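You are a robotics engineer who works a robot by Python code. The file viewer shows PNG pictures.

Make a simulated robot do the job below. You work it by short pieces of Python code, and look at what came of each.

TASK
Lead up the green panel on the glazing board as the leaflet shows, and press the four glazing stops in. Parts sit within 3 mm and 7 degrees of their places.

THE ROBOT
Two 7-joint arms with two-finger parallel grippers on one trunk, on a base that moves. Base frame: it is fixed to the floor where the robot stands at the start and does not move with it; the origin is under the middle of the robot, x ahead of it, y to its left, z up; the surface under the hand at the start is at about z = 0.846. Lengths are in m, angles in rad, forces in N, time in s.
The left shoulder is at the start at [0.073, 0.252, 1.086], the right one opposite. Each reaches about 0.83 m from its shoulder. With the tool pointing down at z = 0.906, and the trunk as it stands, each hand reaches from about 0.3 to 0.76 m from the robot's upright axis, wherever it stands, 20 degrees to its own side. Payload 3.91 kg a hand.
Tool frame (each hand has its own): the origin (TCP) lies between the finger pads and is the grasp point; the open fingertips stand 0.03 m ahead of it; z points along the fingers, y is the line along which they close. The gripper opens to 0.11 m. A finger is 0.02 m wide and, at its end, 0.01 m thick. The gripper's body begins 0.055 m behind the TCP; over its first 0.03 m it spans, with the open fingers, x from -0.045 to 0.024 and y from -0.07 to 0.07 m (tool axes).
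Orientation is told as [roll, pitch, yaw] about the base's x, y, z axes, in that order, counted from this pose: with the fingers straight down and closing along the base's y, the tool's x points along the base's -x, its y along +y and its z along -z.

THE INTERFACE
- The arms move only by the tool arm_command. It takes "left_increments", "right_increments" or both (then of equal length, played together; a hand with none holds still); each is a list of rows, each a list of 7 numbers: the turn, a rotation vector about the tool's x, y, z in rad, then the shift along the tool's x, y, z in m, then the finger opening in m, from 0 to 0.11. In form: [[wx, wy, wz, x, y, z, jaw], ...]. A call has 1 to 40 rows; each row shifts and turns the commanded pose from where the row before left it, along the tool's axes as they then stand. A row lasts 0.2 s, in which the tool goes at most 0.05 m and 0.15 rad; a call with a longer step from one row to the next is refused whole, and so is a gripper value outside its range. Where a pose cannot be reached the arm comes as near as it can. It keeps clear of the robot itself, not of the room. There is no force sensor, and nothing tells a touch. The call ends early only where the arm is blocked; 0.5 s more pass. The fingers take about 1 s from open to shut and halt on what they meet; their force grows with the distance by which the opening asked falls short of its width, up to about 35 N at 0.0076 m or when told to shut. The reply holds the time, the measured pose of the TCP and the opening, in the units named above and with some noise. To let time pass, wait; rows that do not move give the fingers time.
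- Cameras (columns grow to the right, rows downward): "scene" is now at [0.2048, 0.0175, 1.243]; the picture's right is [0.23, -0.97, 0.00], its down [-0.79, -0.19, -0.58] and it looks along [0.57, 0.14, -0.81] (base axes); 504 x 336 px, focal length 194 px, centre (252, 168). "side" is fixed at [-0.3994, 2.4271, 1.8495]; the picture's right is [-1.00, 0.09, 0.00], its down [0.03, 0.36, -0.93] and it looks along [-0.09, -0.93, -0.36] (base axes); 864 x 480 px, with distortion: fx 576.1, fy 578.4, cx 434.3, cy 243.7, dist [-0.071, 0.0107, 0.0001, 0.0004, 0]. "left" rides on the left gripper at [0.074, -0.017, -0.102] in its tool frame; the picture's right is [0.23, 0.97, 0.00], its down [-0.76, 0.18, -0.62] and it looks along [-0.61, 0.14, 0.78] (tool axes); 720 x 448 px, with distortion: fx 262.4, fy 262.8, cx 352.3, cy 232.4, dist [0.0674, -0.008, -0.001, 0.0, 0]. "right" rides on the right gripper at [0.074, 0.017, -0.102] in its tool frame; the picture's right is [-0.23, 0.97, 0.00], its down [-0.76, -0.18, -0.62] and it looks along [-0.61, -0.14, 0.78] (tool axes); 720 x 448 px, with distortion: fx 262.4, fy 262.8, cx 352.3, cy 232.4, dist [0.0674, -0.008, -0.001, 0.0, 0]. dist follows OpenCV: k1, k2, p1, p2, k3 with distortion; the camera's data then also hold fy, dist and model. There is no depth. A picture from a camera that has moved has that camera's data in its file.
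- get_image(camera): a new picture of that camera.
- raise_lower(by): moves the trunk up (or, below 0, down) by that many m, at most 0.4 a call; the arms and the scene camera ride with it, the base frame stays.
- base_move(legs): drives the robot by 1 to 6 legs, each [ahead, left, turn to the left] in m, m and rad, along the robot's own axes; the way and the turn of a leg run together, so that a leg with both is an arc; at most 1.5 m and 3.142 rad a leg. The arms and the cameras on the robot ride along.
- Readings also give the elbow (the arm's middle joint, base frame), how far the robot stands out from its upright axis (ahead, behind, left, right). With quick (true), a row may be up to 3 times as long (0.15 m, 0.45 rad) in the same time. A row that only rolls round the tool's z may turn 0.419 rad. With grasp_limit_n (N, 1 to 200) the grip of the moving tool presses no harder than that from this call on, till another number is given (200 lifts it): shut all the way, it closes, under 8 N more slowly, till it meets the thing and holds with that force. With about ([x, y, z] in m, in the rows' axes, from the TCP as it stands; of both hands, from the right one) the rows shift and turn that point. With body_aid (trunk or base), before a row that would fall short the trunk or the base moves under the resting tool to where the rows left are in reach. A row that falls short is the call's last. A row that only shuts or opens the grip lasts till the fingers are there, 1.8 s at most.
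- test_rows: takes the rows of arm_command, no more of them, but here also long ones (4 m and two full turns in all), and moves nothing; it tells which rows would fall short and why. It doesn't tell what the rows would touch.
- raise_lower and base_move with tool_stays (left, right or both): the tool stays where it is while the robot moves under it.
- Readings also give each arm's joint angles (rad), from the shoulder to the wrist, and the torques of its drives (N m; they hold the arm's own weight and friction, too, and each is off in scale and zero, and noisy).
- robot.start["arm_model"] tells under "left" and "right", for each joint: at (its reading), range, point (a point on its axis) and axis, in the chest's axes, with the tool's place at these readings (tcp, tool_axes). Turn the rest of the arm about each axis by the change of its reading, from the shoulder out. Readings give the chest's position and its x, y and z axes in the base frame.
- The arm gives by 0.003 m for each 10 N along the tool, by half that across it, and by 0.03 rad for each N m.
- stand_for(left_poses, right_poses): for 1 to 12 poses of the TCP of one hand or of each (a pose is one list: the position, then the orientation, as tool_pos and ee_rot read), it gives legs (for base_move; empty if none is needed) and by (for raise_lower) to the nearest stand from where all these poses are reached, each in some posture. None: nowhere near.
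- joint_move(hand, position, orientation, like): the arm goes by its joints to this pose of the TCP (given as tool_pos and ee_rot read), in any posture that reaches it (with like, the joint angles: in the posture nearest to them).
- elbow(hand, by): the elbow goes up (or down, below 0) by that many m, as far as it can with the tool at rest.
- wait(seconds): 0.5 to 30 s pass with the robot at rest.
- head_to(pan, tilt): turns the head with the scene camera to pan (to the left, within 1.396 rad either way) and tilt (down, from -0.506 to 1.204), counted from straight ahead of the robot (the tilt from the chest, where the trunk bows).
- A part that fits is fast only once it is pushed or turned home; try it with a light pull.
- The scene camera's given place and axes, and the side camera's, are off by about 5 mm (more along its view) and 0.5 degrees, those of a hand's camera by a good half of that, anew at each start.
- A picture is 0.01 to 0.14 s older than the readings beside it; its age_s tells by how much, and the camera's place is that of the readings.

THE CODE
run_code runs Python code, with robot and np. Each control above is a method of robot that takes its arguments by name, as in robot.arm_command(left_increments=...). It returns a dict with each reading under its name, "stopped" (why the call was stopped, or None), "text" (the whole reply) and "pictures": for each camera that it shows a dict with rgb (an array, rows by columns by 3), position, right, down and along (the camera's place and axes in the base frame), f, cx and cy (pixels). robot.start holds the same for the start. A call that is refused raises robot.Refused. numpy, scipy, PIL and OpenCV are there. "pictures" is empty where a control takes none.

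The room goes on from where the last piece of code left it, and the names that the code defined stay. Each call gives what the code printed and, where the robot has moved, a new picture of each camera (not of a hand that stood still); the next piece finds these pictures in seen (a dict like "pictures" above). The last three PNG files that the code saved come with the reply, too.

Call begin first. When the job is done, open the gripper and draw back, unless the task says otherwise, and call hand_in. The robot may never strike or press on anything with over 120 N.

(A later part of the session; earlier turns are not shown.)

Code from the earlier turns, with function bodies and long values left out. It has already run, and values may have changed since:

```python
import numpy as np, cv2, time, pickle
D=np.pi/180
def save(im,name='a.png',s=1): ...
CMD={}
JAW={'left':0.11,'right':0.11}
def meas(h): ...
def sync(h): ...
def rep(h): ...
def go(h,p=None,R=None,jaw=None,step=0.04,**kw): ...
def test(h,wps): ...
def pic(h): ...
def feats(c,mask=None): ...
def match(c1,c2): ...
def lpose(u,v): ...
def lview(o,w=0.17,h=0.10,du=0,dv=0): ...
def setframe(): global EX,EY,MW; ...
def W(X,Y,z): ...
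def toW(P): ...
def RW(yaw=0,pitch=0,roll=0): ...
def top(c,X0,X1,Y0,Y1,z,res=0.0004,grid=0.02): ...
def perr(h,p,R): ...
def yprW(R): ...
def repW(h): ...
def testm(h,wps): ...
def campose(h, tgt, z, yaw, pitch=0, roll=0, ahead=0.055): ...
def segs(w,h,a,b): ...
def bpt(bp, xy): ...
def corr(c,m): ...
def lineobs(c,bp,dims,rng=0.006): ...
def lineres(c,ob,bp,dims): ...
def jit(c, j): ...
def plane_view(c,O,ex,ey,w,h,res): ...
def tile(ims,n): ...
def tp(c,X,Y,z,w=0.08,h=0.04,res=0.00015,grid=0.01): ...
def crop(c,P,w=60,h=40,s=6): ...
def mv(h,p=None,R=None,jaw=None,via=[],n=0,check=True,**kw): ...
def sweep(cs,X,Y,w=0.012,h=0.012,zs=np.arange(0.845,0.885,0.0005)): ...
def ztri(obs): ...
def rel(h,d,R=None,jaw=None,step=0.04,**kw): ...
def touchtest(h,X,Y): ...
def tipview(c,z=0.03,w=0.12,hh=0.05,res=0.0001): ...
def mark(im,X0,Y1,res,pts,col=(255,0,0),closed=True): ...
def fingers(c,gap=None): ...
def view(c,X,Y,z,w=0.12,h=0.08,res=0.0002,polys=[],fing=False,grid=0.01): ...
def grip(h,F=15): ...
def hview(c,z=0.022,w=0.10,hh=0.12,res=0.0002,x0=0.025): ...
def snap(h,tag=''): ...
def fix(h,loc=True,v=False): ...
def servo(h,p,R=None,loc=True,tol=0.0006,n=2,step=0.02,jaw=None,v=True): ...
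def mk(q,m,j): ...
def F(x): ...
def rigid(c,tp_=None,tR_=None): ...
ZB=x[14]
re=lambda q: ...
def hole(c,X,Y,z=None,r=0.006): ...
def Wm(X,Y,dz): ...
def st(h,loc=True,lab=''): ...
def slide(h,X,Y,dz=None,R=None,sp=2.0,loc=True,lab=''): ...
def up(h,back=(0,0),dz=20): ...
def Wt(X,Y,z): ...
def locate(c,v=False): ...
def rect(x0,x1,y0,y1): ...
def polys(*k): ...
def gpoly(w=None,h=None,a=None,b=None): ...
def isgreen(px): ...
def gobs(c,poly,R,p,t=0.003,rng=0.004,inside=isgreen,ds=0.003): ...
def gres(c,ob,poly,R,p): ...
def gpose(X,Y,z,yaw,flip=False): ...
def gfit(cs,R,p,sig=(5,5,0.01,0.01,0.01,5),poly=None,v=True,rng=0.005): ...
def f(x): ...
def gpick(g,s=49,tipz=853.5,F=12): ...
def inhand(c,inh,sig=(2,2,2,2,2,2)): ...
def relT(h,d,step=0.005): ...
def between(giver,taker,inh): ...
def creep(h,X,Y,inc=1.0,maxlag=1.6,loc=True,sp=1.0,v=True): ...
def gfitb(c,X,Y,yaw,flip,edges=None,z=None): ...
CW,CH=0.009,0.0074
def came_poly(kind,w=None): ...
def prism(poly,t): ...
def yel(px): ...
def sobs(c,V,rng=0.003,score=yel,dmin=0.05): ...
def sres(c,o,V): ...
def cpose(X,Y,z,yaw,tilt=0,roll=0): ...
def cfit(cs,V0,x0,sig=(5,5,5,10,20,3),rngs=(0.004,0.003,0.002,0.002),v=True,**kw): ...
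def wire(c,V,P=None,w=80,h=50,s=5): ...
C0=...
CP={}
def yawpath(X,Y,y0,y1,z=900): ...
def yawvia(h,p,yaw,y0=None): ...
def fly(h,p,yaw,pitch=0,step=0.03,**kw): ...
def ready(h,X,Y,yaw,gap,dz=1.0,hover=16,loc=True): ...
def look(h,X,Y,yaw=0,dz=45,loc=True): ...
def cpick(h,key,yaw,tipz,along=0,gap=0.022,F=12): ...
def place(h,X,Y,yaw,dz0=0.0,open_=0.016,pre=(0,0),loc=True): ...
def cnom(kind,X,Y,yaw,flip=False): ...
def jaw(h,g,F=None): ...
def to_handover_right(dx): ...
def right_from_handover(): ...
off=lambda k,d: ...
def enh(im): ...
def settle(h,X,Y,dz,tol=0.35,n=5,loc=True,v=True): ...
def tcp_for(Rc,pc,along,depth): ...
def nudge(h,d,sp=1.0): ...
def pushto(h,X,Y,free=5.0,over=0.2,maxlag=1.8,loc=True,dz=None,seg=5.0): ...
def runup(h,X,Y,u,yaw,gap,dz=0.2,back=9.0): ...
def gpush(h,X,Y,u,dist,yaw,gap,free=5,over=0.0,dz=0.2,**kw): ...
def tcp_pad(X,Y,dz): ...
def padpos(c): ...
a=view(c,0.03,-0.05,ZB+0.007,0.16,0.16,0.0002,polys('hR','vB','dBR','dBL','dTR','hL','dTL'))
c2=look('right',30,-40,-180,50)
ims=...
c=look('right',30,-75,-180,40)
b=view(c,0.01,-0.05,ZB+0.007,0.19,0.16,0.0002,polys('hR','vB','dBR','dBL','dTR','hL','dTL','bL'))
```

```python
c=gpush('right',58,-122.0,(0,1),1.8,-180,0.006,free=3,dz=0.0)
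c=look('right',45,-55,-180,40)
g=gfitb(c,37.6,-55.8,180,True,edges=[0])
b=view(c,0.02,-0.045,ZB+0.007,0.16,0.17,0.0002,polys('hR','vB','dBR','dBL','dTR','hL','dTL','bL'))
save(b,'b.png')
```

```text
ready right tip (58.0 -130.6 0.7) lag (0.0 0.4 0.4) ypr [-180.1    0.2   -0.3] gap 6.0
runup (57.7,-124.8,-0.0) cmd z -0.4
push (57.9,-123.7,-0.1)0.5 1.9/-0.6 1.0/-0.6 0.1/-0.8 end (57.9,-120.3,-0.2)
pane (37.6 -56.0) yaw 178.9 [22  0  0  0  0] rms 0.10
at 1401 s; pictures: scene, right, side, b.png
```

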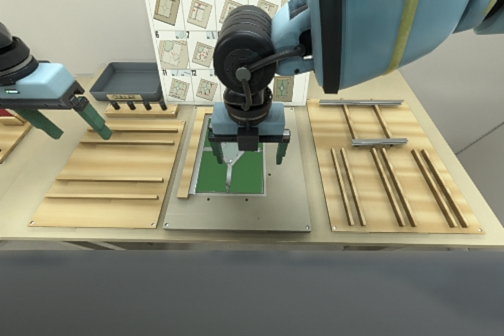

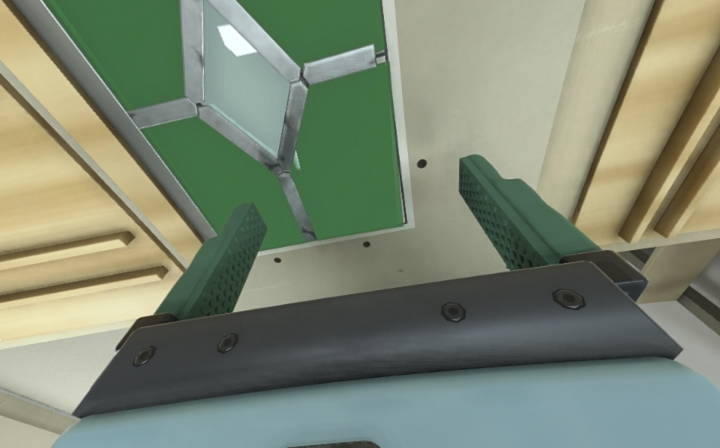

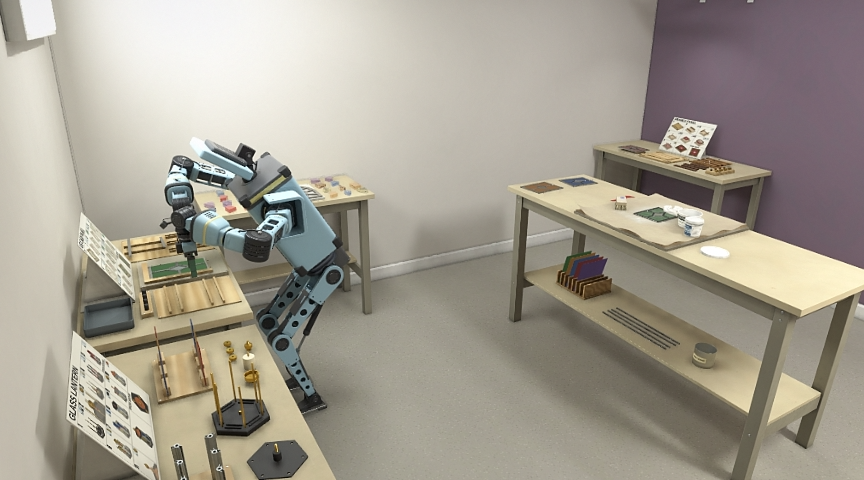

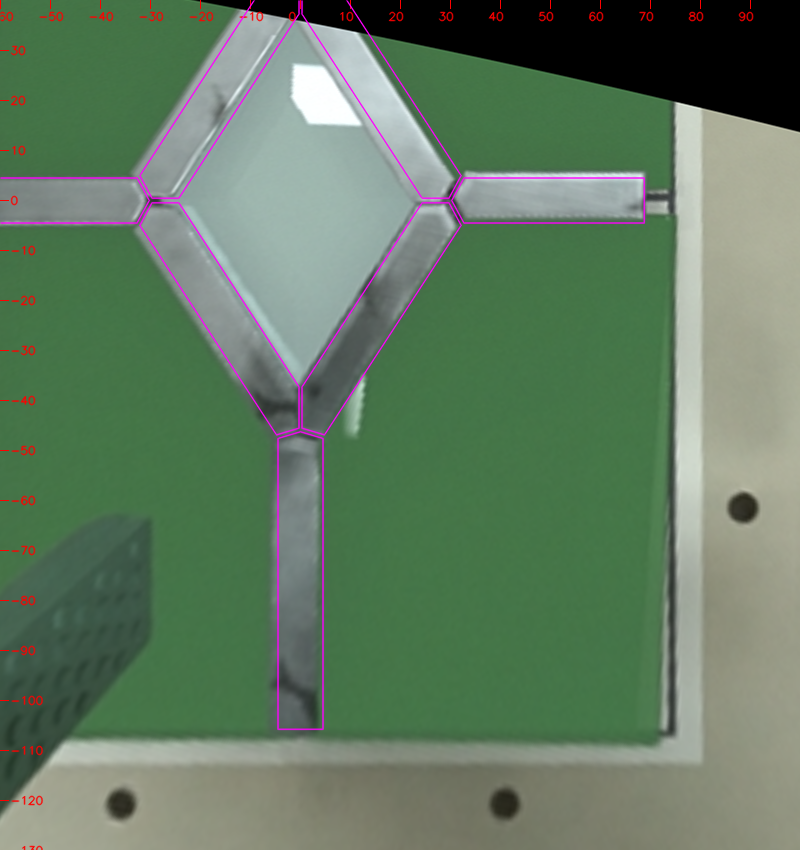

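```python
c1=look('right',57,-68,-180,24)
a=view(c1,0.055,-0.015,ZB+0.004,0.07,0.07,0.0001,polys('hR','dBR','dTR'))
fly('right',Wm(80,-50,35),-90)
c=look('right',91,-46,0,24)
print(np.round(toW(c['position'])*1e3,1),np.round(toW(c1['position'])*1e3,1))
b=view(c,0.02,-0.06,ZB+0.004,0.17,0.15,0.0002,polys('hR','vB','dBR','dBL','dTR','hL','dTL','bL','bB','bR'))
save(a,'a.png'); save(b,'b.png')
save(tile([crop(c,W(0.0,-0.106,ZB+0.004),50,34,10),crop(c,W(0.055,-0.003,ZB+0.004),50,34,10)],2),'c.png')
```

```text
[  77.1 -119.2 1012.3] [  72.5    5.7 1009.9]
at 1408 s; pictures: scene, right, side, a.png, b.png, c.png
```

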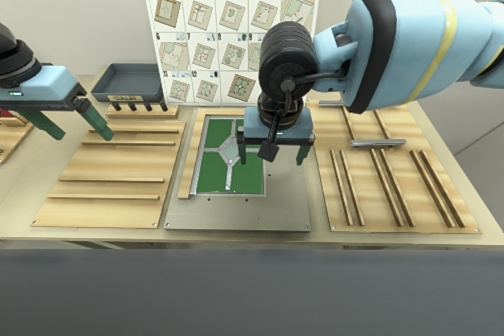

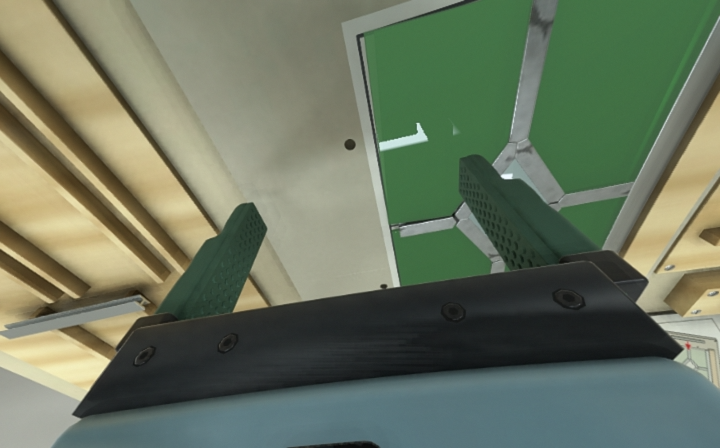

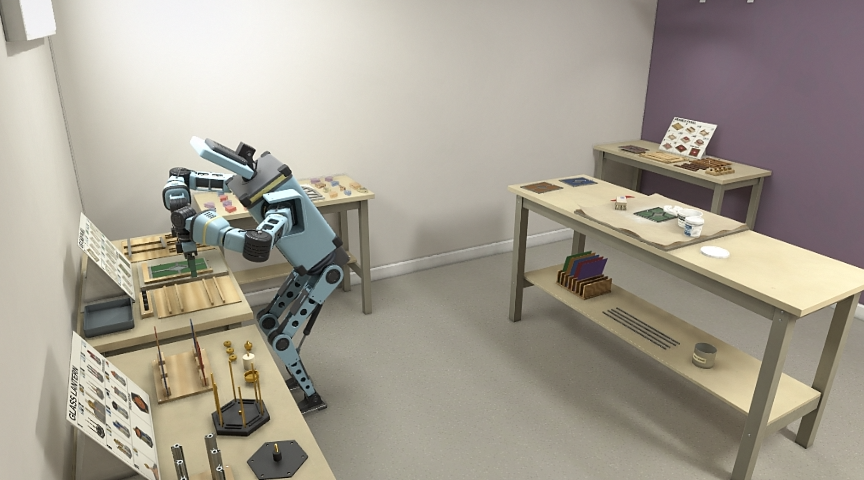

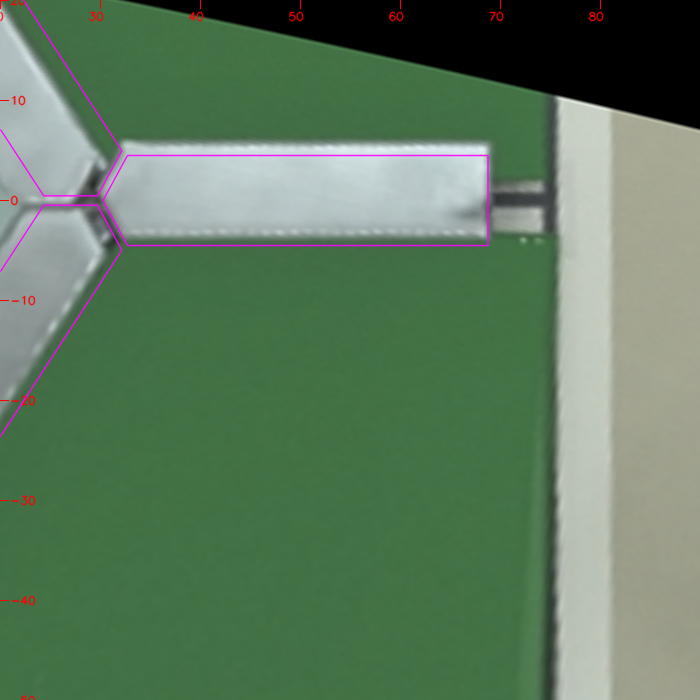

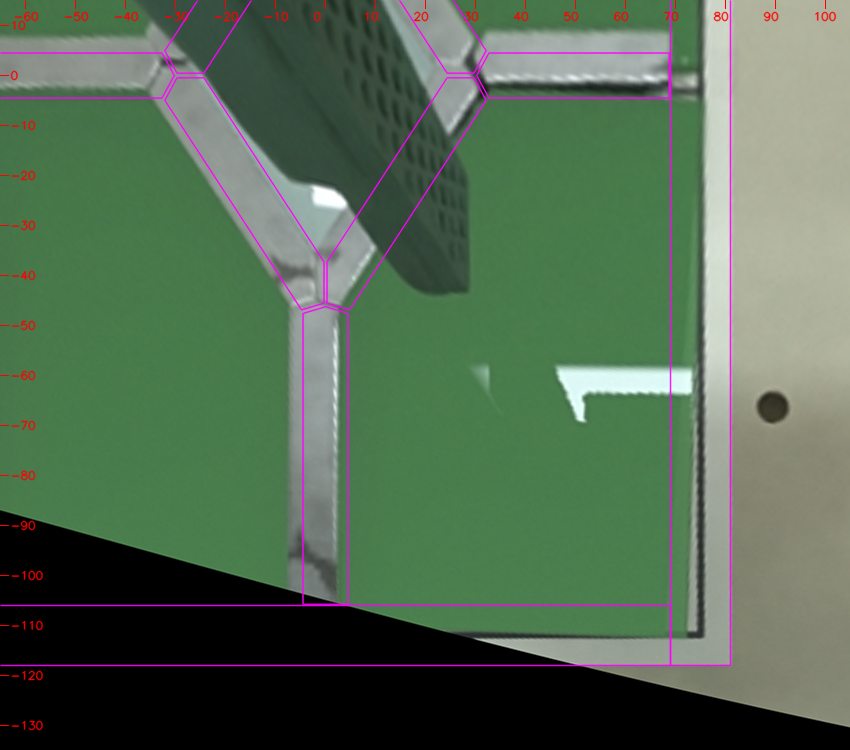

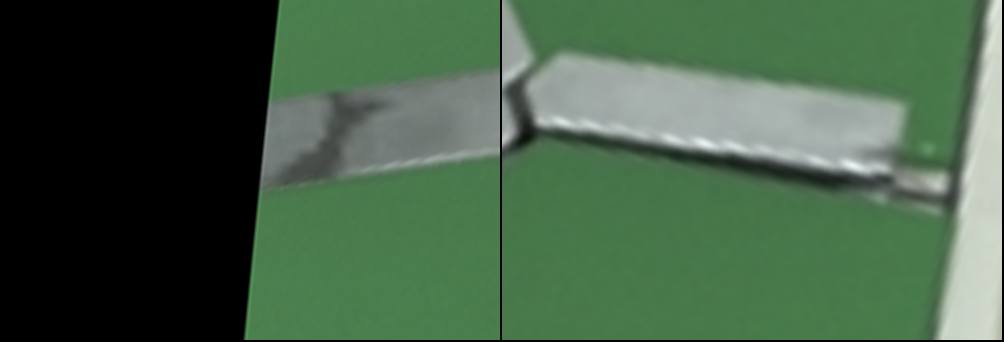

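```python
c=gpush('right',85.0,-20,(-1,0),1.9,-90,0.006,free=3,dz=0.0)
fly('right',Wm(80,-50,35),-135)
c1=look('right',57,-68,-180,24)
a=view(c1,0.03,-0.05,ZB+0.004,0.14,0.15,0.0002,polys('hR','dBR','dTR','vB','bR'))
save(a,'a.png')
```

```text
jaw not there 0.0086
Traceback (most recent call last):
  File "code97", line 13, in gpush
    u=np.array(u,float); runup(h,X,Y,u,yaw,gap,dz)
                         ~~~~~^^^^^^^^^^^^^^^^^^^^
  File "code97", line 5, in runup
    ready(h,*(T-back*u),yaw,gap,dz=dz+0.3); z=CMD[h][0][2]
    ~~~~~^^^^^^^^^^^^^^^^^^^^^^^^^^^^^^^^^
  File "code54", line 12, in ready
    fly(h,Wm(X,Y,hover+6),yaw); jaw(h,gap)
                                ~~~^^^^^^^
  File "code57", line 8, in jaw
    print('jaw not there',LAST[h+'_finger_gap']); raise RuntimeError('jaw')
                                                  ^^^^^^^^^^^^^^^^^^^^^^^^^
RuntimeError: jaw
at 1418 s; pictures: scene, right, side
```

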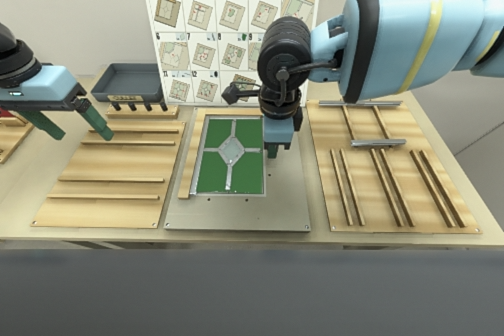

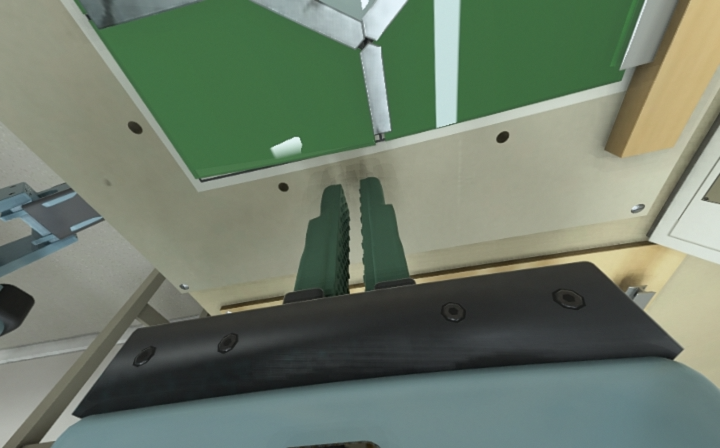

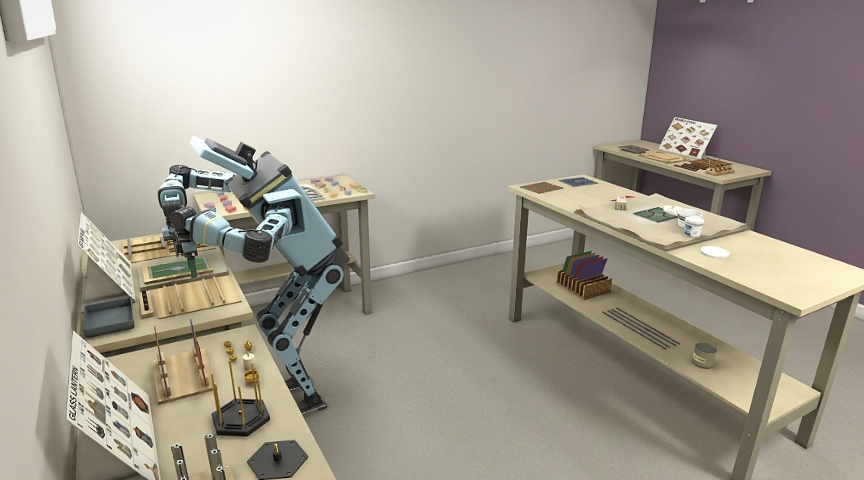

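```python
JAW['right']=0.008
c=gpush('right',85.0,-21,(-1,0),1.9,-90,0.008,free=3,dz=0.0)
save(crop(c,W(0.070,-0.003,ZB+0.004),50,34,10),'c.png')
fly('right',Wm(80,-50,35),-135)
c1=look('right',57,-68,-180,24)
a=view(c1,0.03,-0.05,ZB+0.004,0.14,0.15,0.0002,polys('hR','dBR','dTR','vB','bR'))
save(a,'a.png')
```

```text
ready right tip (93.2 -21.1 0.9) lag (-0.8 -0.1 0.6) ypr [-89.7  -0.1  -0.1] gap 8.6
runup (88.1,-21.2,-0.1) cmd z -0.4
push (86.6,-21.1,0.0)0.5 2.4/-0.2 1.3/-0.2 -0.1/-0.7 end (83.0,-21.0,0.1)
at 1431 s; pictures: scene, right, side, c.png, a.png
```

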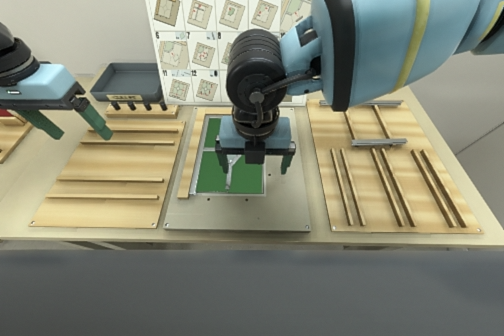

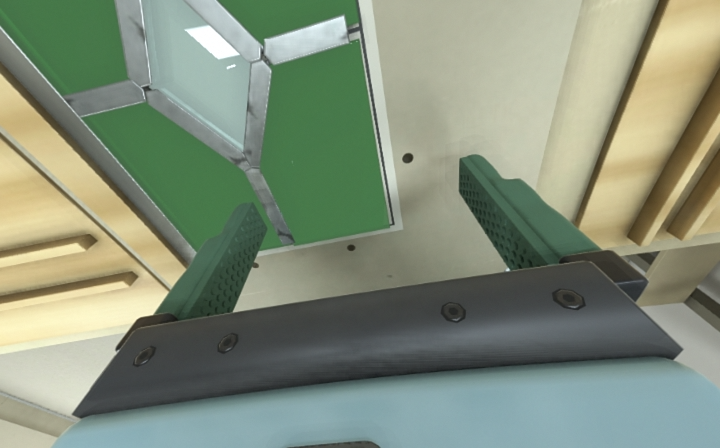

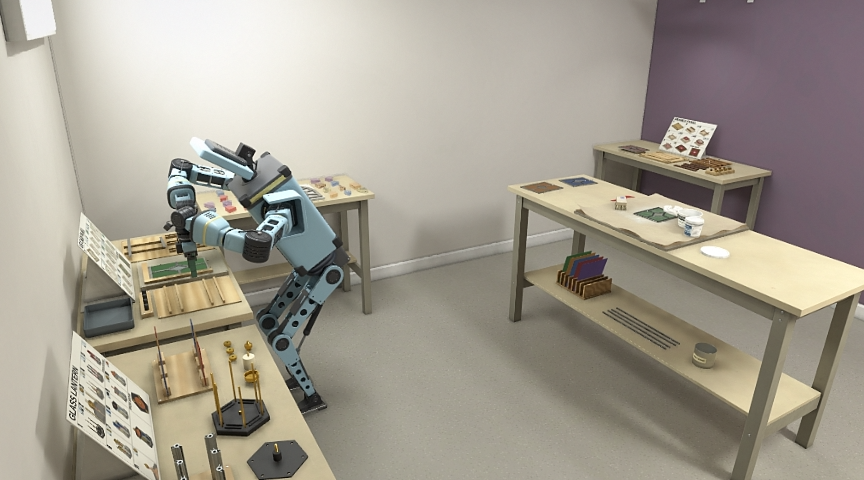

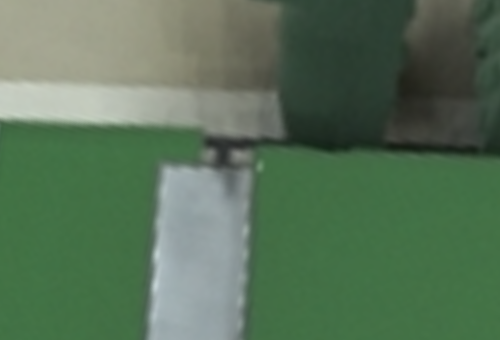

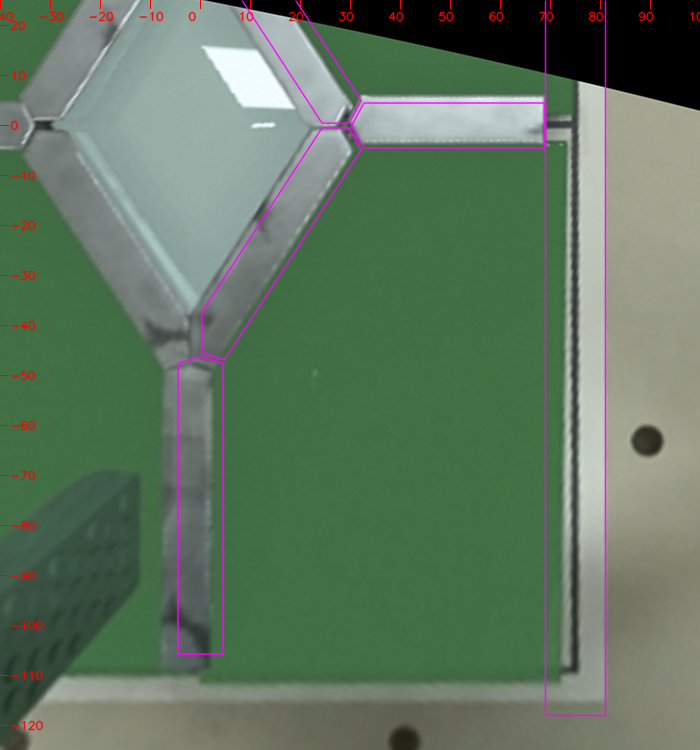

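```python
runup('right',47,-121.8,(0,1),-180,0.028,dz=0.0)
c,u=pushto('right',47,-119.6,free=4,over=0.0,dz=0.1)
im1=view(c,0.04,-0.10,ZB+0.004,0.10,0.06,0.000125,polys('vB','bB'))
up('right',-4*u,22); c2=fix('right')
im2=view(c2,0.04,-0.10,ZB+0.004,0.10,0.06,0.000125,polys('vB','bB'))
c1=look('right',57,-68,-180,24)
a=view(c1,0.03,-0.05,ZB+0.004,0.14,0.15,0.0002,polys('hR','dBR','dTR','vB','bR'))
save(tile([im1,im2],1),'b.png');save(a,'a.png')
```

```text
ready right tip (46.7 -131.4 -0.0) lag (-0.3 -0.6 -0.3) ypr [-179.8   -0.1   -0.2] gap 27.8
runup (47.4,-125.8,-0.4) cmd z 0.3
push (47.5,-123.4,-0.4)-0.2 2.9/0.1 2.9/1.1 1.9/1.1 1.0/1.3 0.1/1.0 end (47.5,-119.7,-0.3)
at 1447 s; pictures: scene, side, b.png, a.png
```

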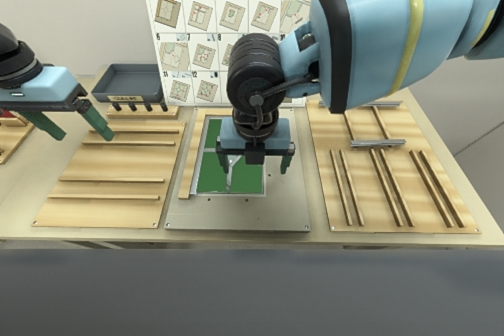

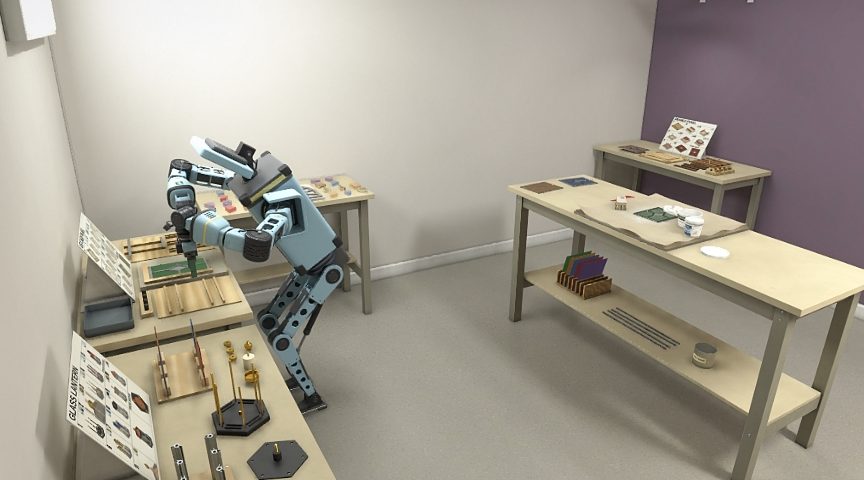

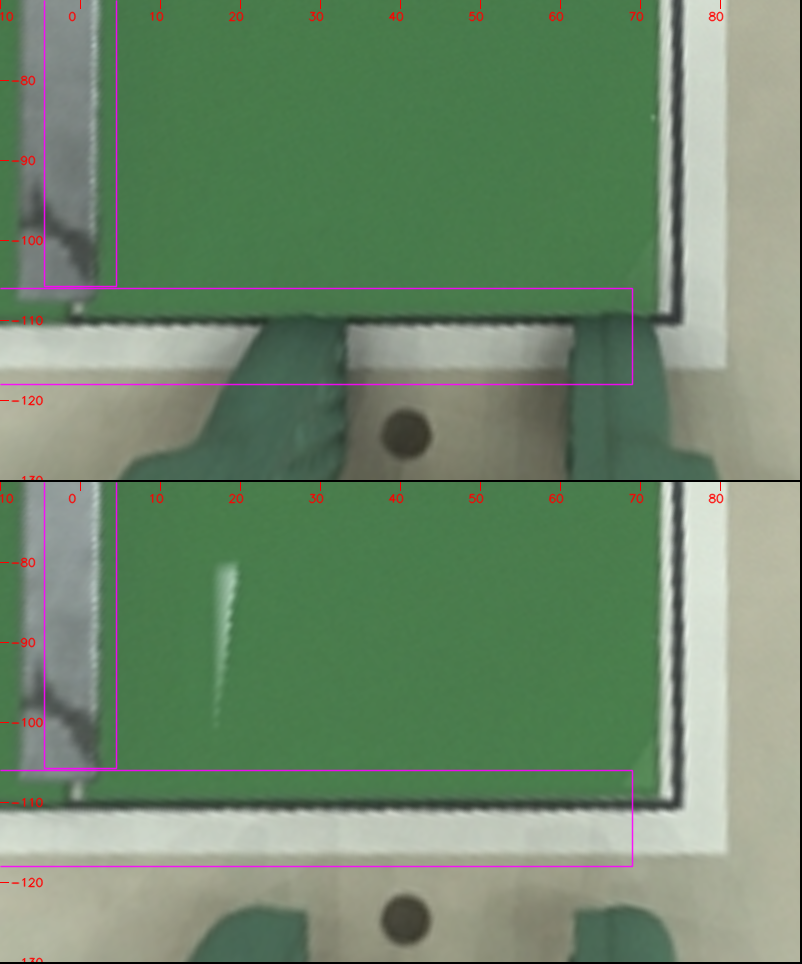

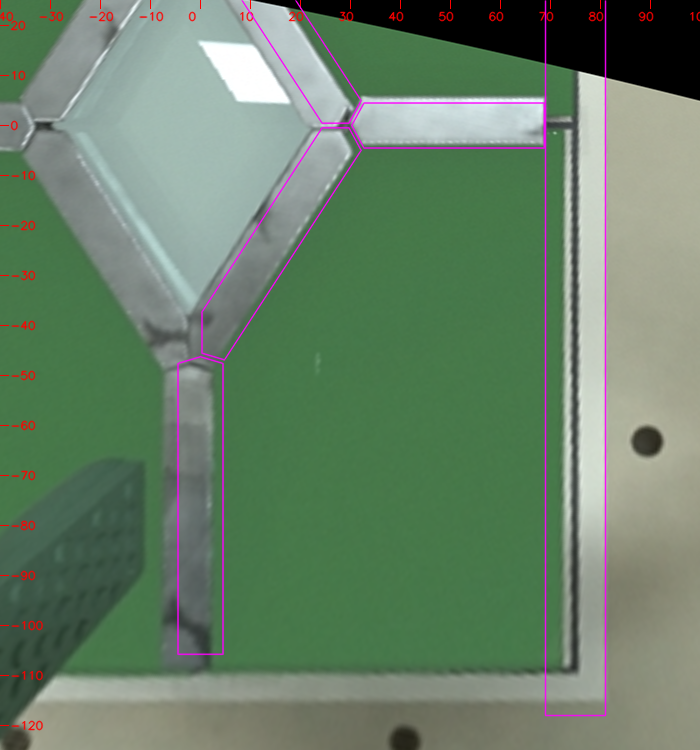

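```python
print({k:C0[k] for k in C0}); print(CP); print(CH)
fly('right',W(0.20,-0.02,0.97),-135)
fly('right',Wt(372,34,925),-90); 
cA=fix('right',False,True)
save(view(cA,0.365,0.05,0.8665,0.2,0.1,0.0002),'a.png')
```

```text
{'hA': ('h', (246, -107, 862.6, -3, 0, 0)), 'hB': ('h', (474, -160, 859, 0, 25, 0)), 'd1': ('d', (257, -155, 862.6, -2, 0, 0)), 'd2': ('d', (354, -67, 862.6, -3, 0, 0)), 'd3': ('d', (458, -106, 862.6, -7, 0, 0)), 'd4': ('d', (284, -2, 859, -18, 18, 0)), 'vA': ('v', (264, 92, 851.5, -88, 0, 0)), 'vB': ('v', (445, 94, 851.5, 66, 0, 0))}
{'hA': array([ 247.2583, -104.4149,  862.3744,   -4.3824,    0.0002,    0.0001]), 'hB': array([ 473.5746, -160.0394,  862.3   ,    0.6258,    0.0001,   -0.    ]), 'd1': array([ 258.5829, -153.6504,  862.2293,   -2.3363,    0.    ,   -0.0004]), 'd2': array([353.9208, -66.5234, 862.5723,  -3.0722,   0.0003,  -0.0005]), 'd3': array([ 458.7531, -104.4178,  862.6297,   -6.7242,    0.0001,   -0.0005]), 'd4': array([283.6572,  -0.3242, 857.9142, -11.8482,  20.3432,  -7.7623]), 'vA': array([264.4241,  94.5972, 849.2452, -87.7382,  -0.0012,  -0.0001]), 'vB': array([449.3355,  95.273 , 848.6296,  65.563 ,   0.0003,   0.0002])}
0.0074
right true [372.1  36.9 957.5] [-89.5   0.    0.1] err [0.1 2.9 2.5] gap 109.9
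at 1451 s; pictures: scene, right, side, a.png
```

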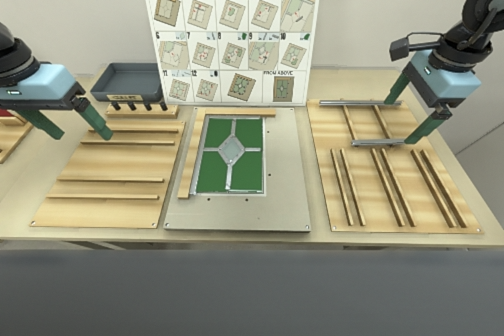

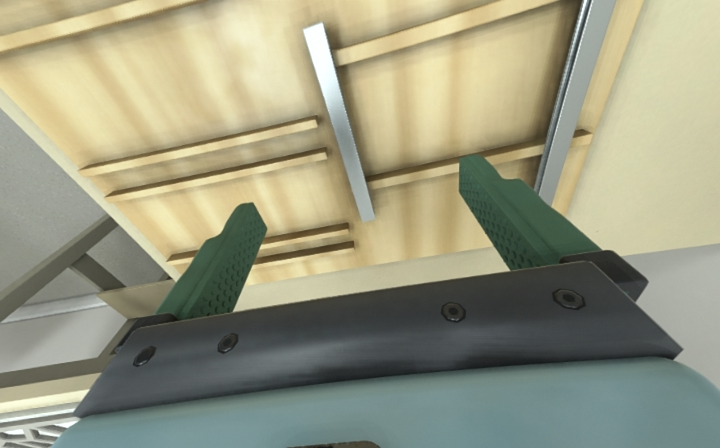

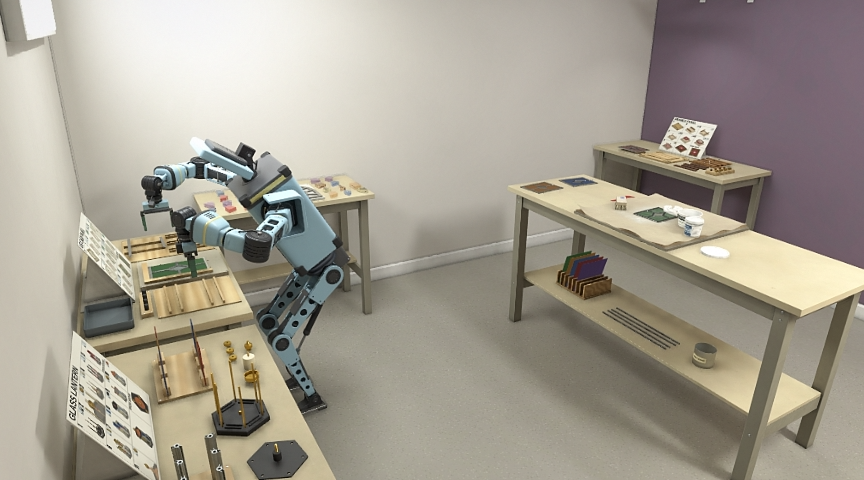

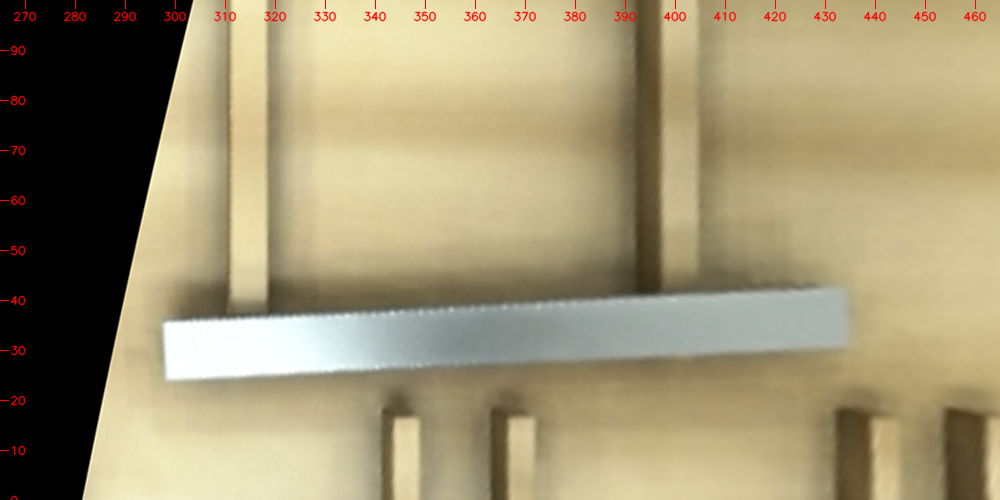

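```python
fly('right',Wt(330,0,895),-90)
cB=fix('right',False,True)
ims=[crop(cB,W(0.300,0.030,0.863),50,34,10),crop(cB,W(0.34,0.031,0.863),50,34,10)]
fly('right',Wt(345,60,895),-90)
cC=fix('right',False,True)
ims+=[crop(cC,W(0.300,0.030,0.863),50,34,10),crop(cC,W(0.34,0.031,0.863),50,34,10)]
save(tile(ims,2),'a.png')
rect=lambda L,w:np.array([(L/2,-w/2),(L/2,w/2),(-L/2,w/2),(-L/2,-w/2)])
VS=prism(rect(0.137,0.012),CH)
xS=cfit([cA,cB,cC],VS,(366,33.5,862.8,2.7,0,0),sig=(3,3,3,3,0.3,0.3))
save(tile([wire(c,(lambda R,p:VS@R.T+p)(*cpose(*xS)),w=170,h=60,s=5) for c in (cA,cB,cC)],1),'b.png')
```

```text
right true [330.5   1.2 925.5] [-90.2  -0.5  -0.4] err [0.5 1.2 0.5] gap 109.9
right true [344.8  58.6 923.9] [-90.    0.1   0. ] err [-0.2 -1.4 -1.1] gap 109.9
[365.6  33.6 864.    2.8   0.4  -0.6] [153, 152, 152] rms 0.31 mean 0.06
at 1454 s; pictures: scene, right, side, a.png, b.png
```

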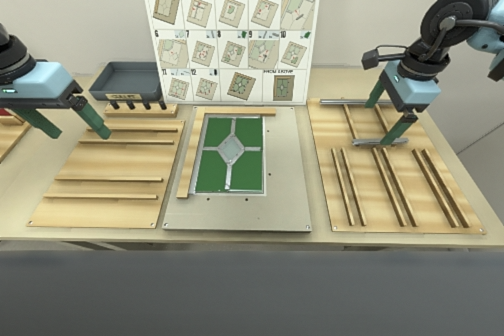

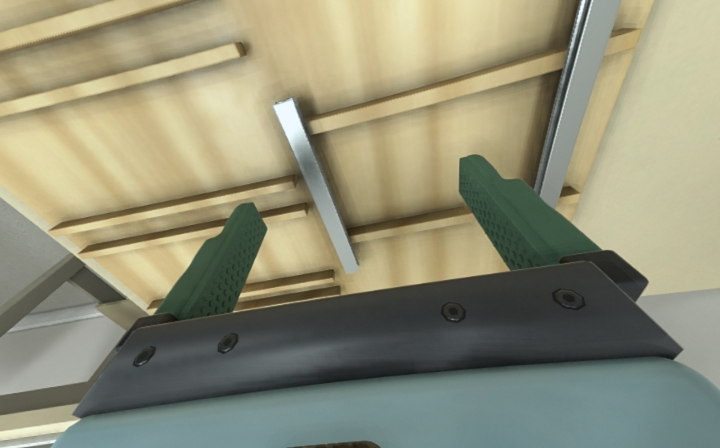

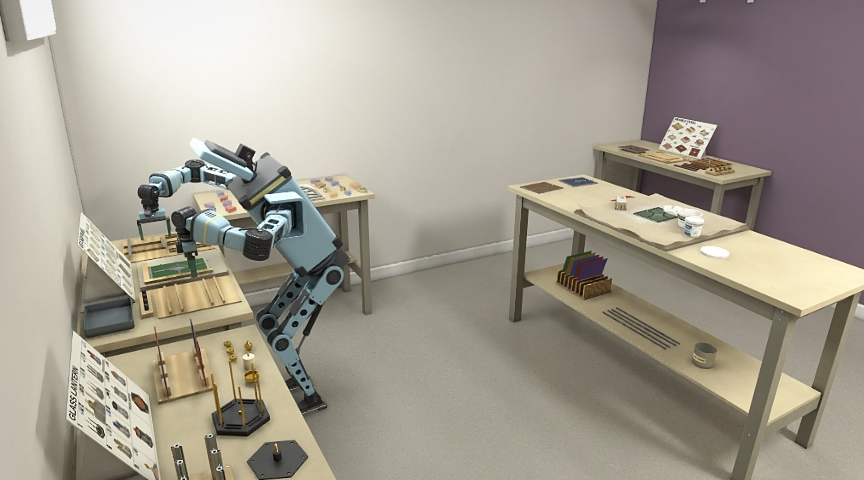

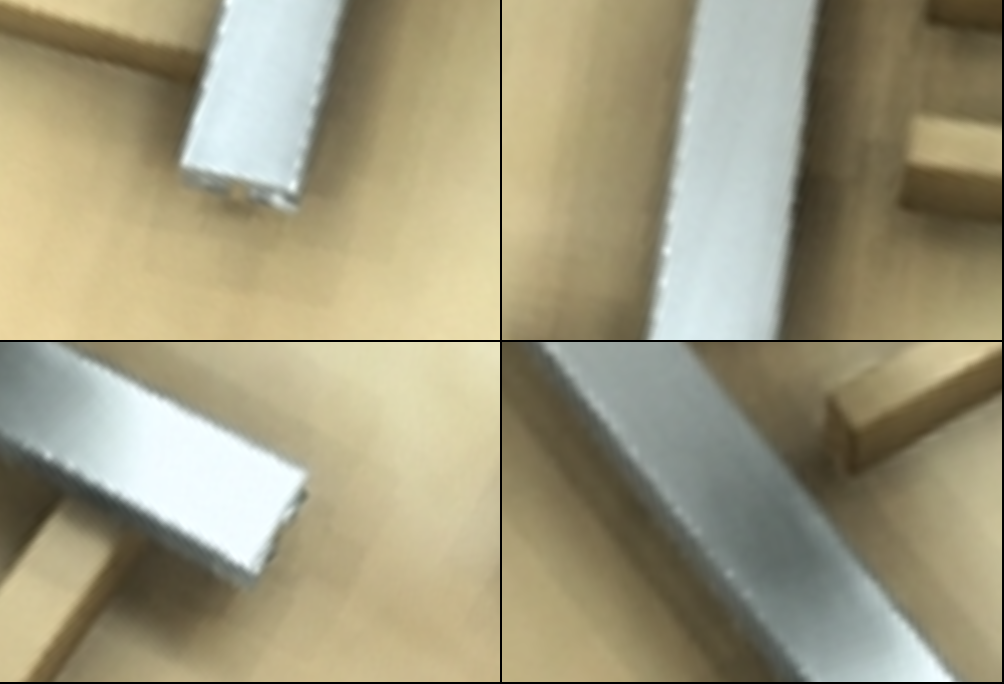

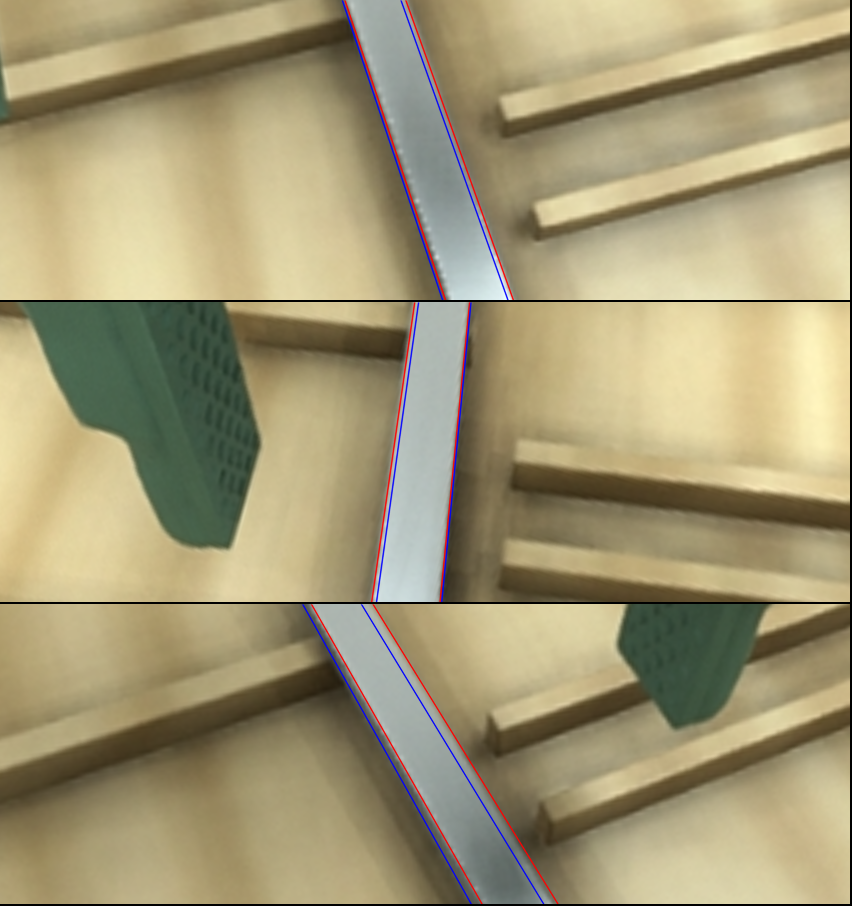

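```python
def bpick(x,V0,tipz,gap=0.020,F=15,along=0):
    h='right'; yaw=-90+x[3]; u=np.array([np.cos(x[3]*D),np.sin(x[3]*D)]); X,Y=x[:2]+along*u
    fly(h,Wt(X,Y,888),yaw); jaw(h,gap)
    c=servo(h,Wt(X,Y,x[2]+12),RW(yaw),loc=False,n=1)
    x=cfit([c],V0,x,sig=(0.5,1.5,0.01,0.5,0.01,0.01),rngs=(0.003,0.002)); X,Y=x[:2]+along*u
    CMD[h]=(c['tp'],CMD[h][1]); go(h,Wt(X,Y,tipz),step=0.005,v=False); fix(h,False,True)
    grip(h,F); c1=fix(h,False,True)
    rel(h,(0,0,25),step=0.006); c2=fix(h,False,True)
    return x,c1,c2
xS[2]=863.2; xS[4:]=0
xS2,c1,c2=bpick(xS,VS,858.3)
zt=(c1['tp'][2]*1e3-866.8)*1e-3; print(zt)
save(tile([hview(c1,zt,0.06,0.17,0.0002,0.0),hview(c2,zt,0.06,0.17,0.0002,0.0)],2))
```

```text
right servo [364.9  33.4 905. ] [-87.4  -0.    0.2] err [-0.7 -0.2 -0.2] it 1 gap 19.8
[364.6  33.5 863.2   2.8   0.    0. ] [124] rms 0.11 mean -0.00
right true [366.5  33.  888.6] [-87.4  -0.    0.2] err [ 1.8 -0.6  0.3] gap 19.9
grip gap 11.6 None
right true [365.4  33.  888.3] [-87.   -0.1   0.2] err [ 0.7 -0.5  0. ] gap 11.6
right true [366.2  32.  912.1] [-87.   -0.    0.2] err [ 1.5 -1.5 -1.2] gap 11.6
0.02150632858318727
at 1466 s; pictures: scene, right, side, a.png
```

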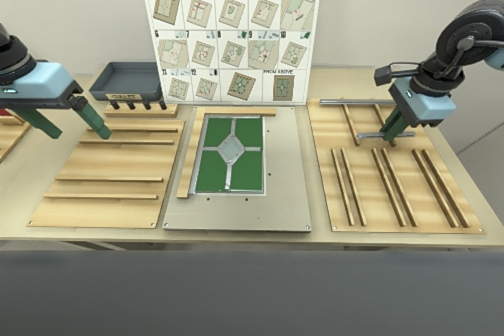

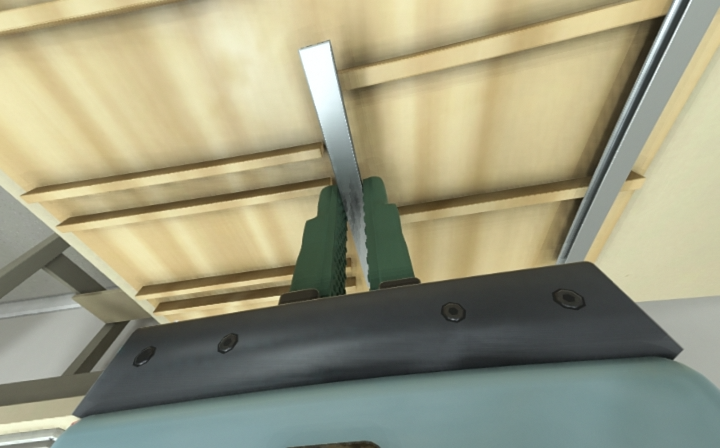

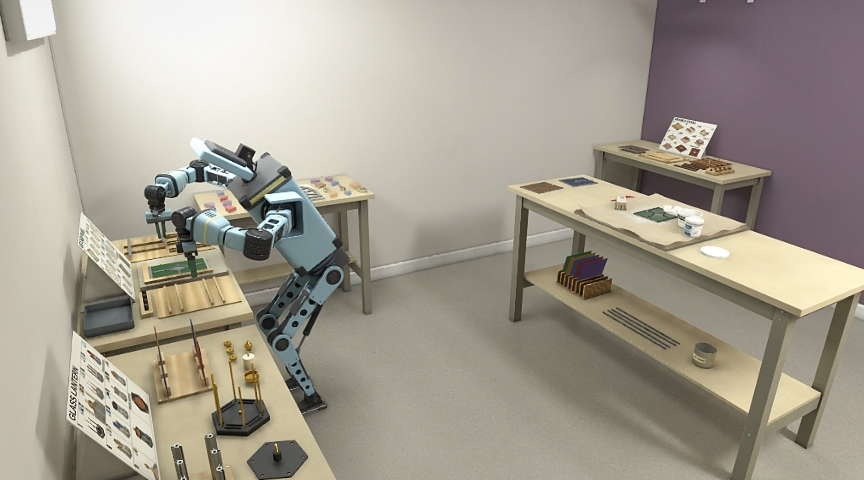

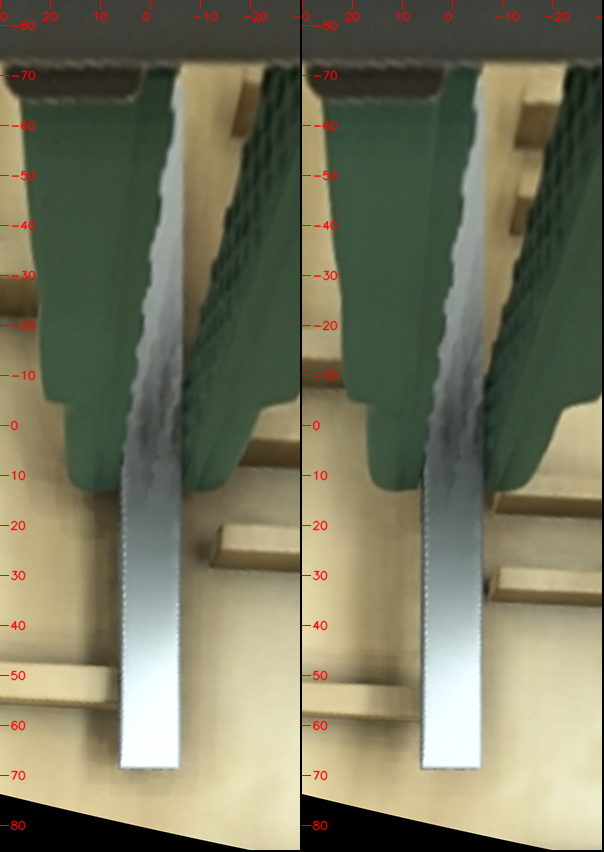

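```python
fly('right',W(0.25,-0.06,0.96),-90,step=0.025)
HFREE={2,3}
fly('right',Wm(0.7,-133,30),-90,step=0.025)
c=place('right',0.7,-133,-90,dz0=0.3,open_=0.019)
c=look('right',-5,-125,-90,30)
save(view(c,0.0,-0.12,ZB+0.007,0.19,0.07,0.0002,polys('bL','bB','vB','bR')+[off('bB',(0,-21))]),'a.png')
```

```text
place right tip (1.4 -132.7 -0.5) lag (0.7 0.3 -0.5) ypr [-90.   -0.1  -0.1] gap 11.6
at 1478 s; pictures: scene, right, side, a.png
```

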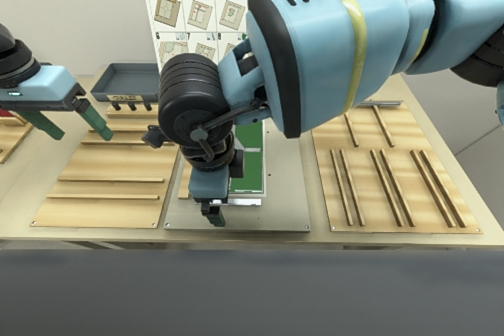

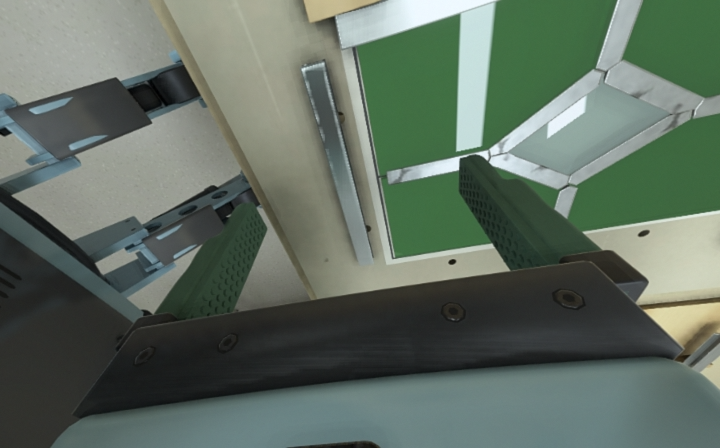

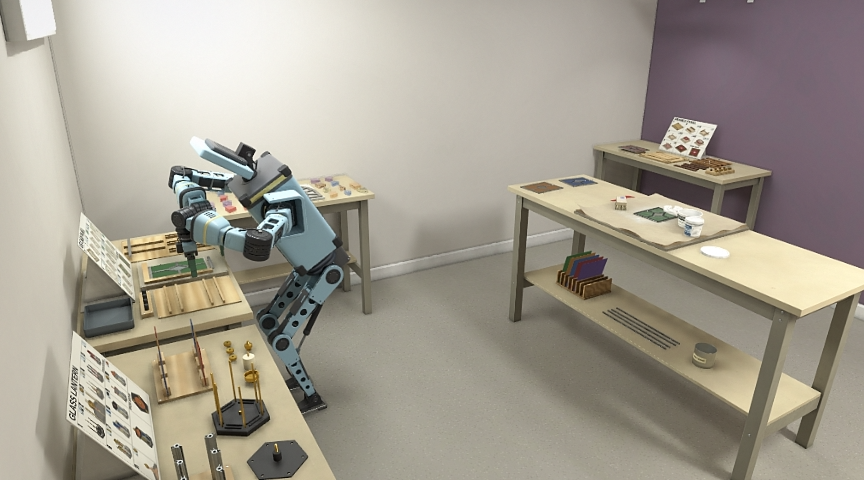

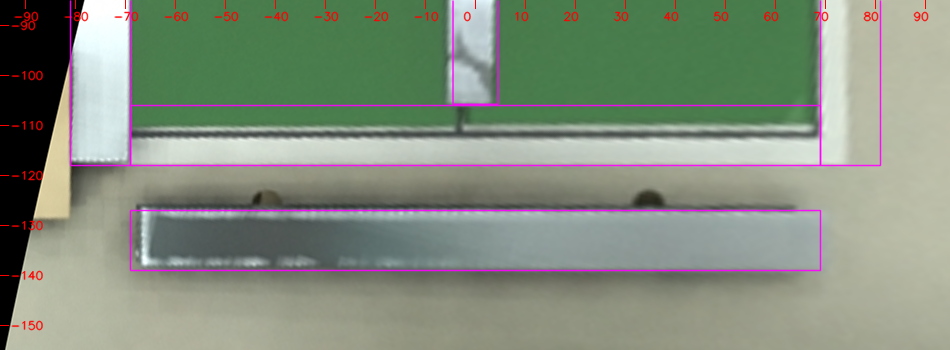

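```python
SEGS={3}
fly('right',Wm(60,-135,30),-90)
c=look('right',135,-140,-90,22)
print(np.round(toW(c['position'])*1e3,1))
save(view(c,0.07,-0.12,ZB+0.007,0.06,0.06,0.0001,polys('bB','bR')+[off('bB',(0,-21))]),'a.png')
```

```text
[  62.  -124.2 1009. ]
at 1480 s; pictures: scene, right, side, a.png
```

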